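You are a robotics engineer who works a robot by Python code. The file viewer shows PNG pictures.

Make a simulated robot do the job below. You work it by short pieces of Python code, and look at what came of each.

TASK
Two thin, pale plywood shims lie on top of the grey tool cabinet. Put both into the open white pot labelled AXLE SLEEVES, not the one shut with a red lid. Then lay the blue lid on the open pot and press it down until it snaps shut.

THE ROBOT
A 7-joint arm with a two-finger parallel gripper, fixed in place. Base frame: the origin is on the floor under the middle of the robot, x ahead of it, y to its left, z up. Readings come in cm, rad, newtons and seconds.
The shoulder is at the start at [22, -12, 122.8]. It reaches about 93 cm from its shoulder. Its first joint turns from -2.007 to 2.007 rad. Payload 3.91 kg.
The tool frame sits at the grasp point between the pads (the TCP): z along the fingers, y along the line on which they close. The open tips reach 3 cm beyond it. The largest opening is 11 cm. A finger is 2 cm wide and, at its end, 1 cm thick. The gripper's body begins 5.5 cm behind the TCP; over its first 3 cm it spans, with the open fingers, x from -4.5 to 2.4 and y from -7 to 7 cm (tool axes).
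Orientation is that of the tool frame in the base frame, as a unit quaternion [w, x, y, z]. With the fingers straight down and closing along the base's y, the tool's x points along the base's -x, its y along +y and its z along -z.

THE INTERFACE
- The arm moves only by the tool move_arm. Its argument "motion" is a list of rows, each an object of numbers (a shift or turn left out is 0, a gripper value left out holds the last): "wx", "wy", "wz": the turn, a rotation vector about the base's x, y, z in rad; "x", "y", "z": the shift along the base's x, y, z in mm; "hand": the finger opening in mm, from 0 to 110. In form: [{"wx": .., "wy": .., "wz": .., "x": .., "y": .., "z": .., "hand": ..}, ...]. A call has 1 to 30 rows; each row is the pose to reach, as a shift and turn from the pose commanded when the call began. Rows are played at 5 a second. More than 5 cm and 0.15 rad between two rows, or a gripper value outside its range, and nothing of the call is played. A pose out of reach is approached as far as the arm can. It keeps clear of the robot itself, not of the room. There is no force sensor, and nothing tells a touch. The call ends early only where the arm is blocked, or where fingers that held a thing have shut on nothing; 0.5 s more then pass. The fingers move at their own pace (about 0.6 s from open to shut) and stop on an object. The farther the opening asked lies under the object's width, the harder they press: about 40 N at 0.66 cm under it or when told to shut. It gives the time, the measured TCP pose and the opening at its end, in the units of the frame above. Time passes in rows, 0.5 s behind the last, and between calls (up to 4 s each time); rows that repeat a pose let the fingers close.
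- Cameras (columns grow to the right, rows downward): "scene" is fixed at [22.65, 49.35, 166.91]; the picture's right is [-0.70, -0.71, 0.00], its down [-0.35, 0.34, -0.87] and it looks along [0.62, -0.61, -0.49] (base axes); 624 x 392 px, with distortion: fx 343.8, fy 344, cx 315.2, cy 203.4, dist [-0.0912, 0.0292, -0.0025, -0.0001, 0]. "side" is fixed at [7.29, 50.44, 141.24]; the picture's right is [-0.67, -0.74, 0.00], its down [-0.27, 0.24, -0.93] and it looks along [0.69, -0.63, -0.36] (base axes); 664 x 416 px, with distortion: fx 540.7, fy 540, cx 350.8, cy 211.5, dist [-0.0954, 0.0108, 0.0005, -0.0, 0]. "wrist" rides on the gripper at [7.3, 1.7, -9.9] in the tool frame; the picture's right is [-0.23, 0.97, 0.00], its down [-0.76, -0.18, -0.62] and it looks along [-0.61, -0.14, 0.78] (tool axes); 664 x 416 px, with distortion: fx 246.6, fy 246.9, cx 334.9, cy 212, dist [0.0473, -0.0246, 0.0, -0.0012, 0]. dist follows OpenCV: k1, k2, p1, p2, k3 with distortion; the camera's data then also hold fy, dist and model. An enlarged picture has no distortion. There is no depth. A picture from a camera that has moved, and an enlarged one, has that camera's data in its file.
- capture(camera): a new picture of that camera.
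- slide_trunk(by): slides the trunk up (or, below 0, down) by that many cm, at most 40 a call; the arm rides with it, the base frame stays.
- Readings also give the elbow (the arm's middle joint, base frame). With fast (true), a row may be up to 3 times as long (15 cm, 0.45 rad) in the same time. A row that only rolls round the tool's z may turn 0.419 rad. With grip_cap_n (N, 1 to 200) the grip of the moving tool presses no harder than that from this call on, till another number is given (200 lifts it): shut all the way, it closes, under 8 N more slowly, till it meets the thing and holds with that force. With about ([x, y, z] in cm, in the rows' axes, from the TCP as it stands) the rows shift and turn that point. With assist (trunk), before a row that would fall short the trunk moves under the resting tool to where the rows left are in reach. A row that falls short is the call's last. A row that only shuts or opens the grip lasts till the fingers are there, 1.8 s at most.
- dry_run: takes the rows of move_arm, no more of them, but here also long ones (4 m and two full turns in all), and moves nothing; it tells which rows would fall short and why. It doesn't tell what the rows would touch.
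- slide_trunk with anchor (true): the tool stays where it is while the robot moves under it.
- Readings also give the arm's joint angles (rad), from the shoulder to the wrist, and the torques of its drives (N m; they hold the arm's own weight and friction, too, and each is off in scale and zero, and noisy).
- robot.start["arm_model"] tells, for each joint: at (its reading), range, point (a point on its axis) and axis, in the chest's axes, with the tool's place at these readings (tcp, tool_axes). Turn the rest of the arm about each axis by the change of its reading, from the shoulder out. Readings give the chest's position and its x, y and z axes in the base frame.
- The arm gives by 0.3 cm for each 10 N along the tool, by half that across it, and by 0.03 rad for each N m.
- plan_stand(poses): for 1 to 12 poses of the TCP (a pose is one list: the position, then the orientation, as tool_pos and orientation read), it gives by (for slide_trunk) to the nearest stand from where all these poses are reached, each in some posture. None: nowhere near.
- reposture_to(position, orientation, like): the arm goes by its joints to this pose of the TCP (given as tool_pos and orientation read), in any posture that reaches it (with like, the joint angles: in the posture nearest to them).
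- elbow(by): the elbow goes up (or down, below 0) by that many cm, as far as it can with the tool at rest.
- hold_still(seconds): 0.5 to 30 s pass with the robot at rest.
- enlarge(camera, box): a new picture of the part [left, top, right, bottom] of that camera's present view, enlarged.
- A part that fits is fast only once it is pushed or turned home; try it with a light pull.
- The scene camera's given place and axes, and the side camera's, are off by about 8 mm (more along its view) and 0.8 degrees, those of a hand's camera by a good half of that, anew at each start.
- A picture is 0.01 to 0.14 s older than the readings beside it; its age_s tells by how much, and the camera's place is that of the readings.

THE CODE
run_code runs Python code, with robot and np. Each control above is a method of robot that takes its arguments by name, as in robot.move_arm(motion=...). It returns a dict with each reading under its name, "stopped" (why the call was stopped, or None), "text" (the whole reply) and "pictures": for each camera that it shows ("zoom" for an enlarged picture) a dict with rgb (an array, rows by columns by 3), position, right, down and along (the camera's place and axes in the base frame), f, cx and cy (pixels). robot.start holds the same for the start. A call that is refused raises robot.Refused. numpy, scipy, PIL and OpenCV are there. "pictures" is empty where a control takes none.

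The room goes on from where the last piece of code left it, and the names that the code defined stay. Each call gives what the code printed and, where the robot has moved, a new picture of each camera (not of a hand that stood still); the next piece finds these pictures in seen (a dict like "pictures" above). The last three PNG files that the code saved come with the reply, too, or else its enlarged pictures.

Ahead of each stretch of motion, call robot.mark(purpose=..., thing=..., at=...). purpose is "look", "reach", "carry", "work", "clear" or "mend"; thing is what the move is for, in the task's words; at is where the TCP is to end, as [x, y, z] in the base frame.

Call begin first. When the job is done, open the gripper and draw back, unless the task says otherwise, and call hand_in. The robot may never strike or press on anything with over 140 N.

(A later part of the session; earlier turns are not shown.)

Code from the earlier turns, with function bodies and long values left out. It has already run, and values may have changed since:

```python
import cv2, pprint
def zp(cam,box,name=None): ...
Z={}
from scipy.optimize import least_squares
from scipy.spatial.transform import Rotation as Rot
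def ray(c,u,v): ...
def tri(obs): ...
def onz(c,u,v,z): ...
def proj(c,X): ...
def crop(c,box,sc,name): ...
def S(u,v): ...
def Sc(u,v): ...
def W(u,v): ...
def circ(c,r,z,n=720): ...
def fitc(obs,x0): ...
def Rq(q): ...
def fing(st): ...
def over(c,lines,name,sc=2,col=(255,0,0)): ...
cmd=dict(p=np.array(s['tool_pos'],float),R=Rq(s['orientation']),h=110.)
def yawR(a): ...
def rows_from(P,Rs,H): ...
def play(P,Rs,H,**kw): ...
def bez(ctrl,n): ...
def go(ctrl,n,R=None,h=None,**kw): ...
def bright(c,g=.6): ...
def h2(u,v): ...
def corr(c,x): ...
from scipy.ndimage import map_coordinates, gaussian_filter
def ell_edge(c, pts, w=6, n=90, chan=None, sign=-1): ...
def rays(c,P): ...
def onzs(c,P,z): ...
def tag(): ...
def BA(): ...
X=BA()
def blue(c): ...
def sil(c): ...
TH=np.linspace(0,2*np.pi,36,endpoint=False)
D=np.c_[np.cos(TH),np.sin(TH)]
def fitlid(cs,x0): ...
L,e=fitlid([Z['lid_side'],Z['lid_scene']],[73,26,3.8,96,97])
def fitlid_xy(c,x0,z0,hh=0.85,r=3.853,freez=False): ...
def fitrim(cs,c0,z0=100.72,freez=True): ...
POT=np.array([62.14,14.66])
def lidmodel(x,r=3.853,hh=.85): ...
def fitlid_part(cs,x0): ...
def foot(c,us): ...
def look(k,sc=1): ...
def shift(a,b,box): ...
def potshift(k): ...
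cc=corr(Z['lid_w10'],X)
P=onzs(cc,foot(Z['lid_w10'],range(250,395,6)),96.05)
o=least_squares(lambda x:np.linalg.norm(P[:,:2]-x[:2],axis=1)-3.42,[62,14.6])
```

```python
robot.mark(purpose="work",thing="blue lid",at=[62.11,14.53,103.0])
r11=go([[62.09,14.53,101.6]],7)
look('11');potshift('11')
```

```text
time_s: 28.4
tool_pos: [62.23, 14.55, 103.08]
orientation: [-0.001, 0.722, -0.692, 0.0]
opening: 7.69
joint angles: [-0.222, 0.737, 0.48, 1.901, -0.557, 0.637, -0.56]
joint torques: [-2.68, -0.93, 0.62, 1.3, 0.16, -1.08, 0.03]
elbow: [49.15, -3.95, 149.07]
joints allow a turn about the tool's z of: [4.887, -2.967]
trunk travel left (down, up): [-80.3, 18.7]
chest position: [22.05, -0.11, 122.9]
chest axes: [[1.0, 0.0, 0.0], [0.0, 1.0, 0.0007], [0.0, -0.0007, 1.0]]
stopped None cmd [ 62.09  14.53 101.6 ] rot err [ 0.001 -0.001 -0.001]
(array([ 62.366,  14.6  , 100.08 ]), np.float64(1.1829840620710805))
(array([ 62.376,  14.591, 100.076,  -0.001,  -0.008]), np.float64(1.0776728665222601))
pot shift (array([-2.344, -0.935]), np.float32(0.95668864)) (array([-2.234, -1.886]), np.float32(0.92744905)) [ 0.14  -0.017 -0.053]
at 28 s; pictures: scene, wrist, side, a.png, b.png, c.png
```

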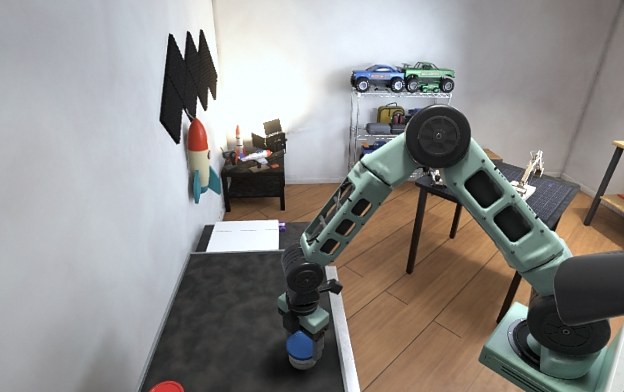

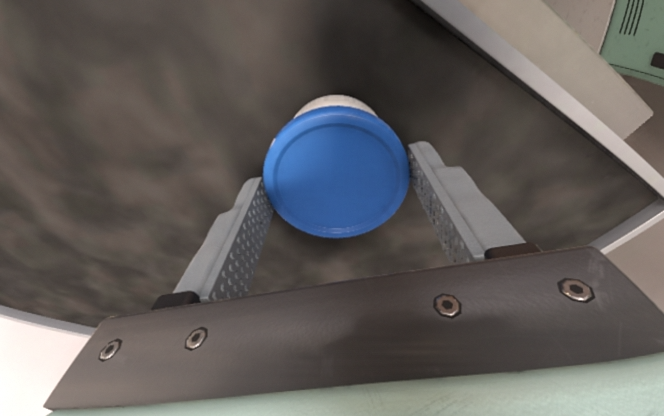

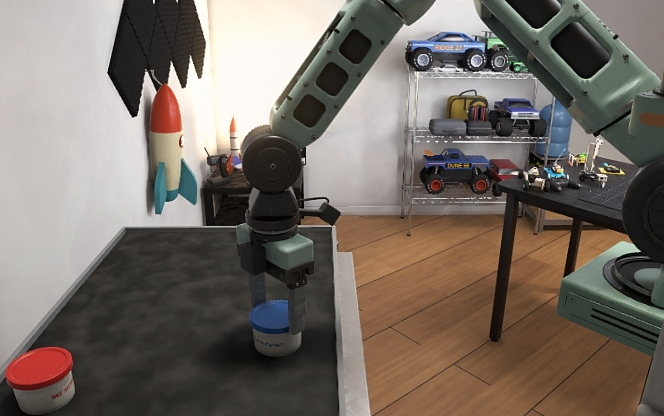

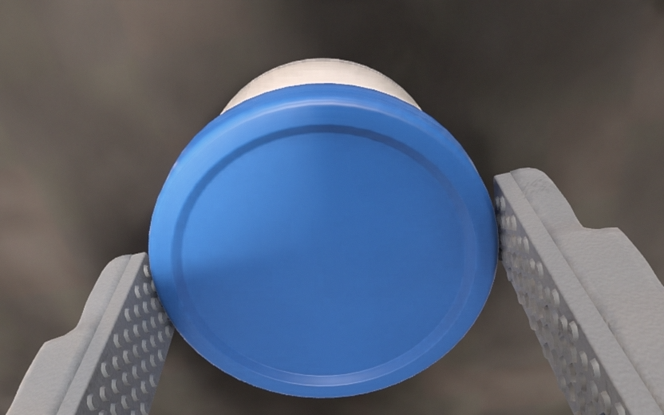

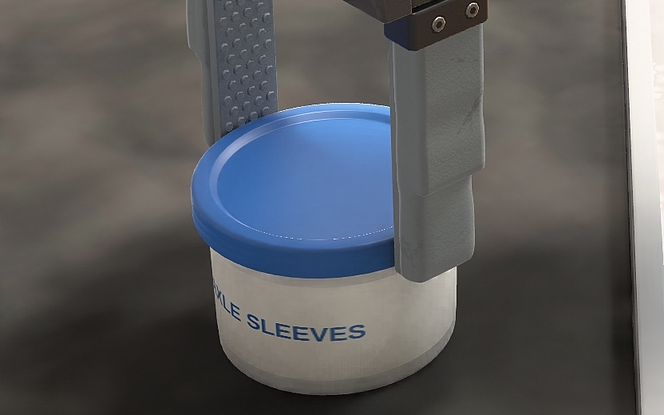

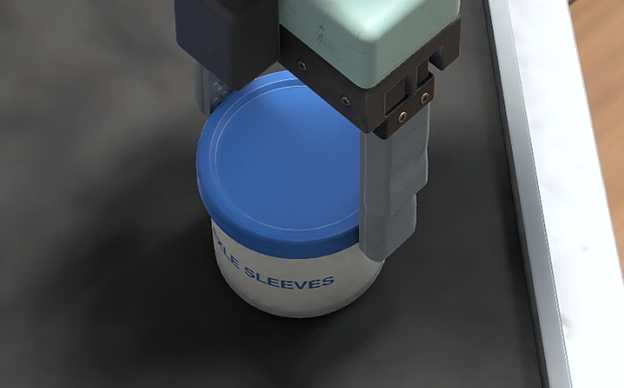

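```python
Z['b_side']=zp('side',[238,305,318,362]);Z['r_side']=zp('side',[0,343,90,416]);tag()
over(Z['b_side'],[],'a.png');over(Z['r_side'],[],'b.png')
```

```text
at 28 s; pictures: a.png, b.png
```

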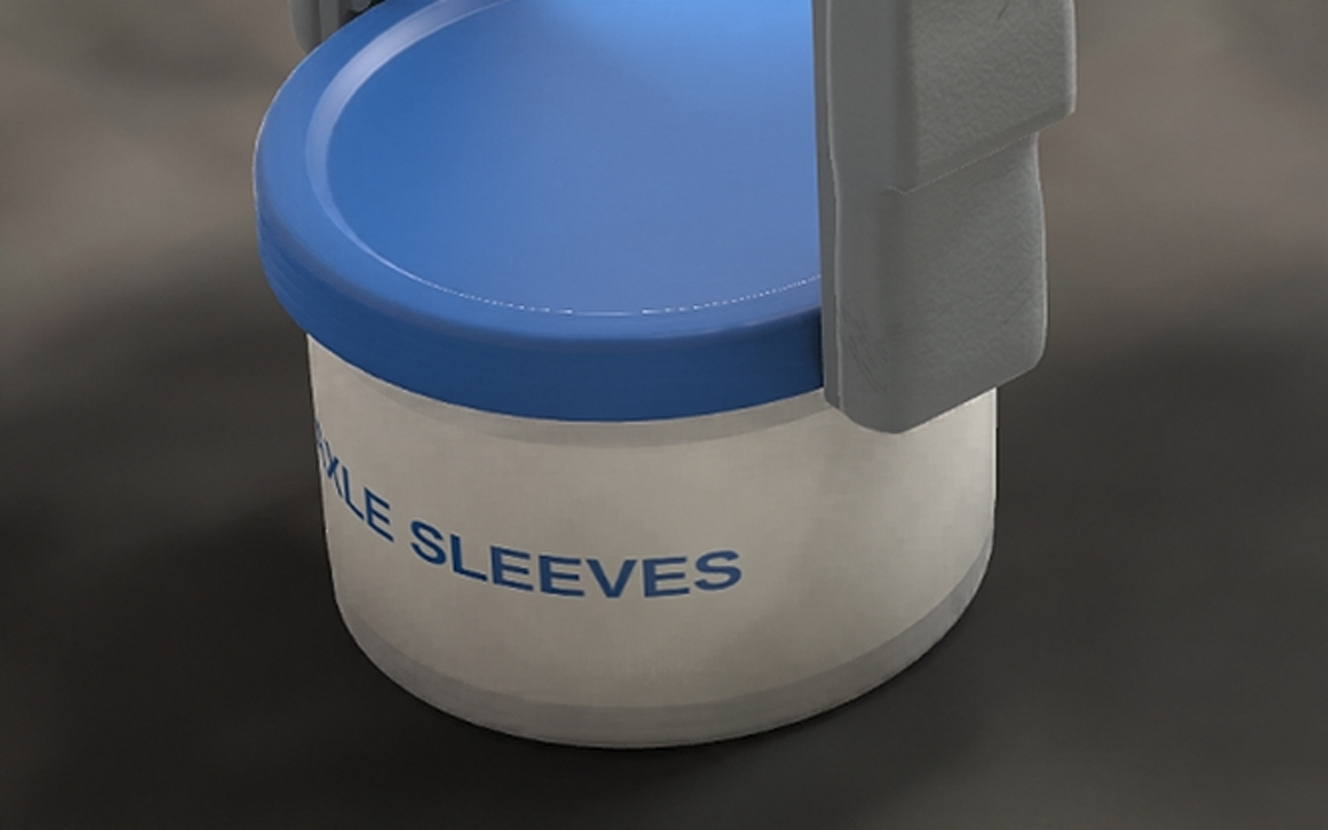

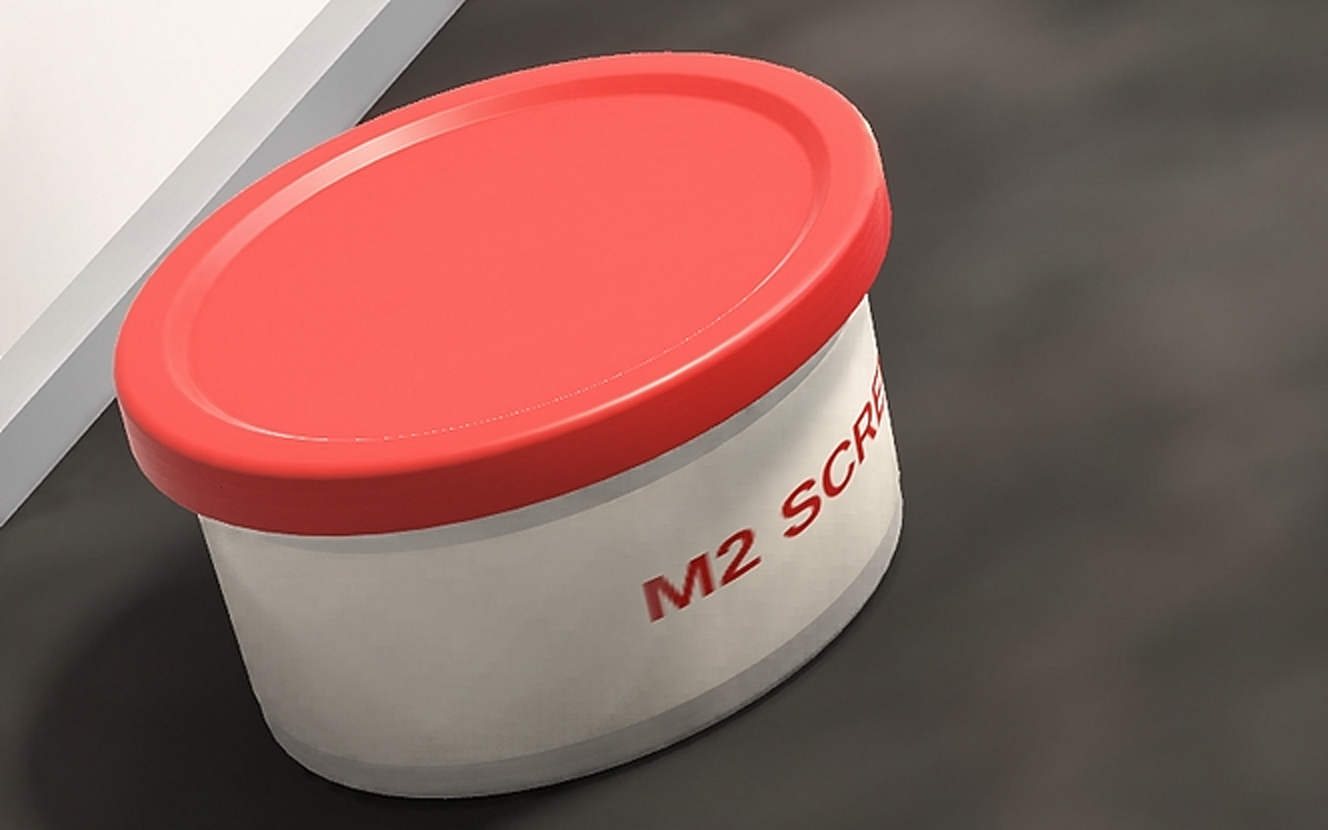

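```python
robot.mark(purpose="work",thing="blue lid",at=[62.11,14.53,103.7])
r12=go([[62.11,14.53,103.7]],6)
look('12');potshift('12')
```

```text
time_s: 30.0
tool_pos: [62.12, 14.56, 103.64]
orientation: [0.001, 0.723, -0.691, 0.001]
opening: 7.69
joint angles: [-0.213, 0.724, 0.492, 1.904, -0.543, 0.649, -0.572]
joint torques: [-0.03, -18.01, 3.59, -4.98, 0.06, 0.09, -0.05]
elbow: [48.73, -4.35, 149.36]
joints allow a turn about the tool's z of: [4.887, -2.967]
trunk travel left (down, up): [-80.3, 18.7]
chest position: [22.15, -0.08, 122.83]
chest axes: [[1.0, 0.0, -0.001], [0.0, 1.0, 0.0002], [0.001, -0.0002, 1.0]]
stopped None cmd [ 62.11  14.53 103.7 ] rot err [-0.003 -0.     0.002]
(array([ 62.273,  14.598, 100.605]), np.float64(1.0669728679268728))
(array([ 62.273,  14.589, 100.618,  -0.007,  -0.004]), np.float64(1.0208820624353563))
pot shift (array([ -1.383, -15.731]), np.float32(0.904881)) (array([-0.983, -9.582]), np.float32(0.8079893)) [ 0.065 -0.017  0.457]
at 30 s; pictures: scene, wrist, side, a.png, b.png, c.png
```

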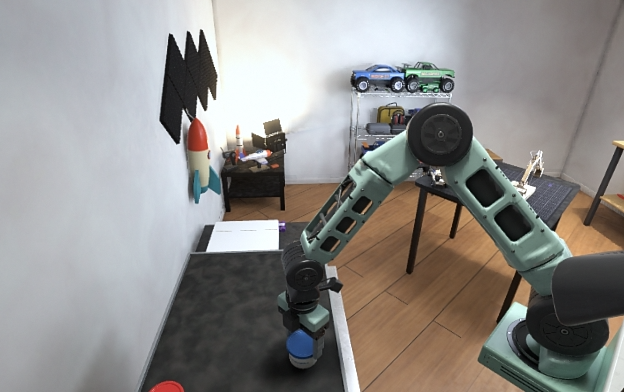

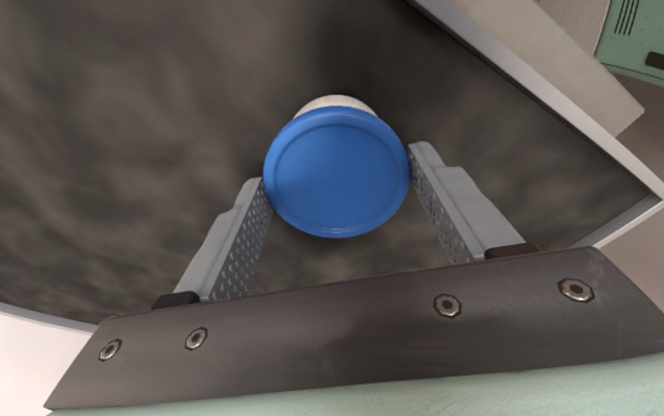

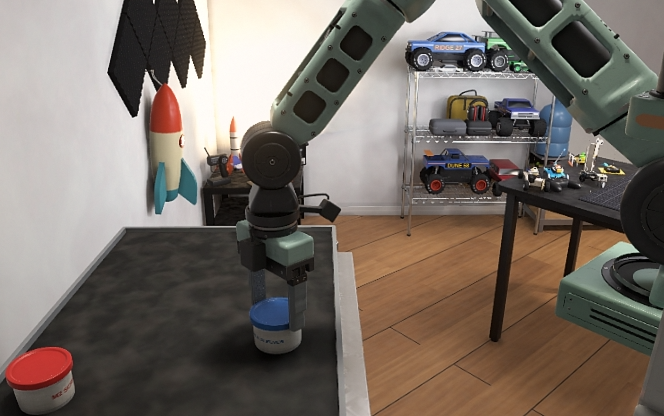

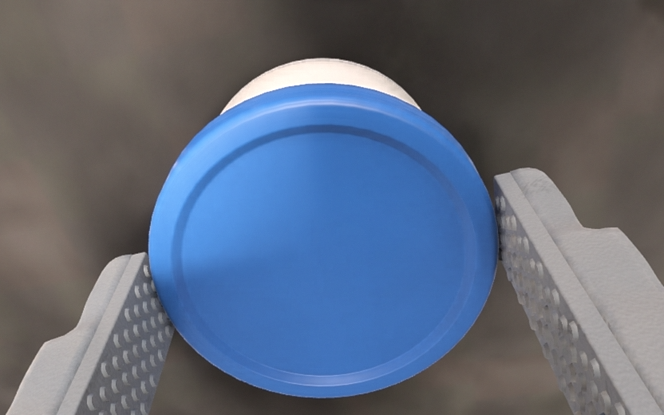

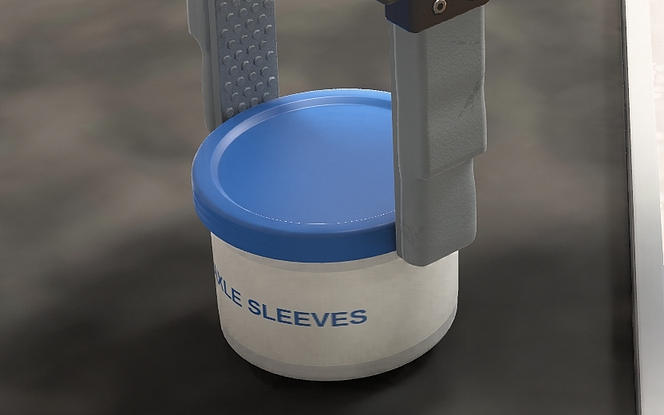

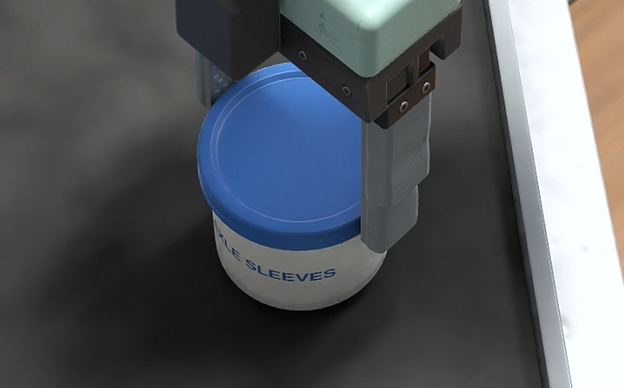

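```python
robot.mark(purpose="carry",thing="AXLE SLEEVES pot with its blue lid",at=[62.11,14.53,103.1])
r13=go([[62.11,14.53,103.08]],3)
robot.mark(purpose="clear",thing="blue lid",at=[61,12,118])
P,u=bez([cmd['p'],[62.11,14.53,112],[61,12,118]],9)
r14=play([cmd['p']]+list(P),[cmd['R']]*10,[102]*10)
look('14');potshift('14')
print(fitlid([Z['14_side'],Z['14_scene']],[62.2,14.6,3.85,100.1,101]))
```

```text
time_s: 30.8
tool_pos: [62.2, 14.52, 103.18]
orientation: [0.0, 0.723, -0.691, 0.001]
opening: 7.69
joint angles: [-0.22, 0.733, 0.483, 1.906, -0.55, 0.637, -0.565]
joint torques: [-1.48, -16.61, 2.99, -4.35, -0.09, -0.08, 0.04]
elbow: [49.13, -4.38, 148.86]
joints allow a turn about the tool's z of: [4.887, -2.967]
trunk travel left (down, up): [-80.3, 18.7]
chest position: [22.15, -0.09, 122.84]
chest axes: [[1.0, 0.0, -0.001], [0.0, 1.0, 0.0002], [0.001, -0.0002, 1.0]]
stopped None cmd [ 62.11  14.53 103.08] rot err [-0.001 -0.001  0.002]
time_s: 33.7
tool_pos: [61.0, 12.06, 117.91]
orientation: [0.0, 0.723, -0.691, 0.0]
opening: 10.2
joint angles: [-0.037, 0.438, 0.656, 1.894, -0.33, 0.92, -0.763]
joint torques: [-1.07, -13.61, 2.68, -6.61, 0.0, 0.12, 0.06]
elbow: [40.55, -9.1, 156.11]
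joints allow a turn about the tool's z of: [4.712, -2.967]
trunk travel left (down, up): [-80.3, 18.7]
chest position: [22.14, -0.09, 122.83]
chest axes: [[1.0, 0.0, -0.0009], [0.0, 1.0, 0.0003], [0.0009, -0.0003, 1.0]]
stopped None cmd [ 61.  12. 118.] rot err [-0.    -0.     0.002]
(array([ 62.265,  14.594, 100.121]), np.float64(0.49207319578223757))
(array([ 62.26 ,  14.6  , 100.126,   0.   ,   0.003]), np.float64(0.47797040967271665))
pot shift (array([-0.924, -0.931]), np.float32(0.98105115)) (array([-0.818, -0.987]), np.float32(0.9663725)) [ 0.049 -0.004  0.002]
(array([ 62.251,  14.618,   3.839, 100.142, 101.004]), np.float64(0.6362368485206376))
at 34 s; pictures: scene, wrist, side, a.png, b.png, c.png
```

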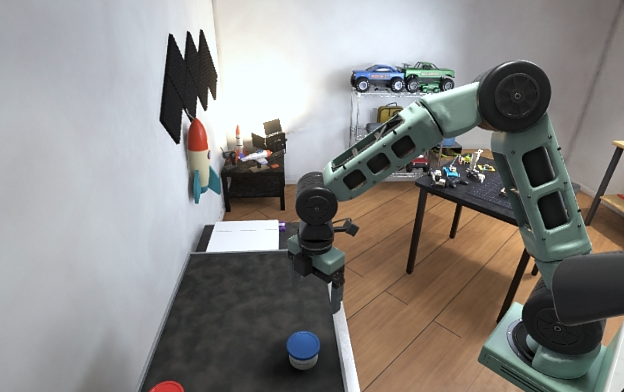

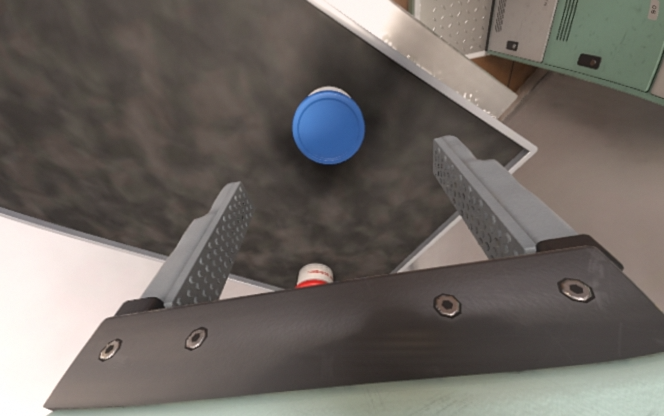

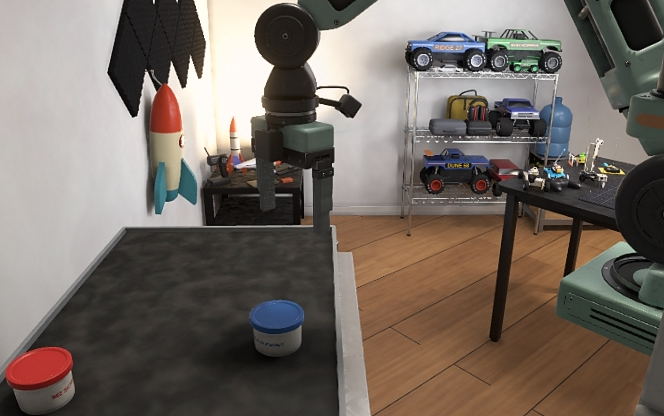

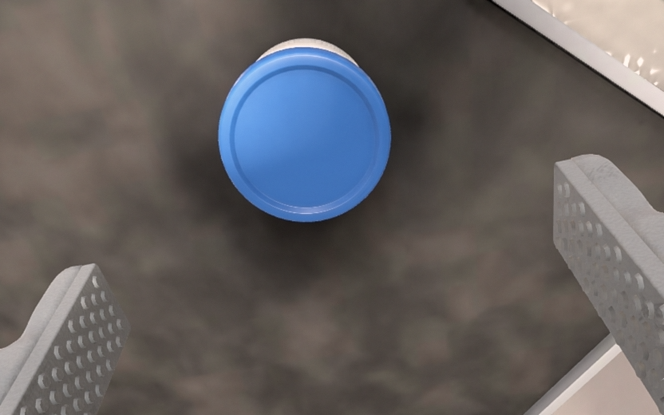

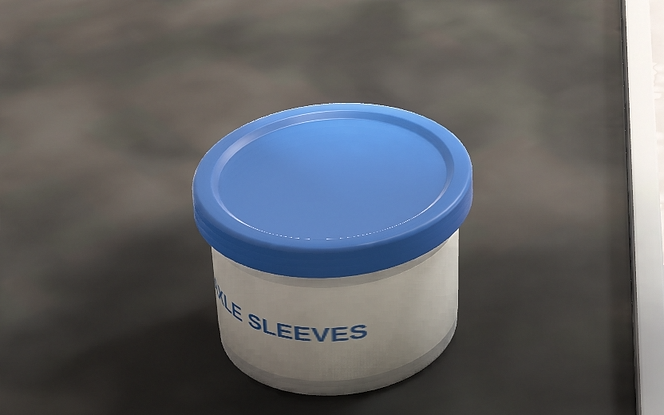

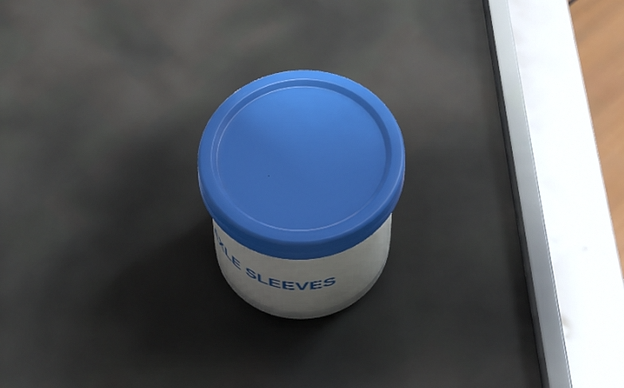

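Request:
hand_in()

```text
Handed in.
```

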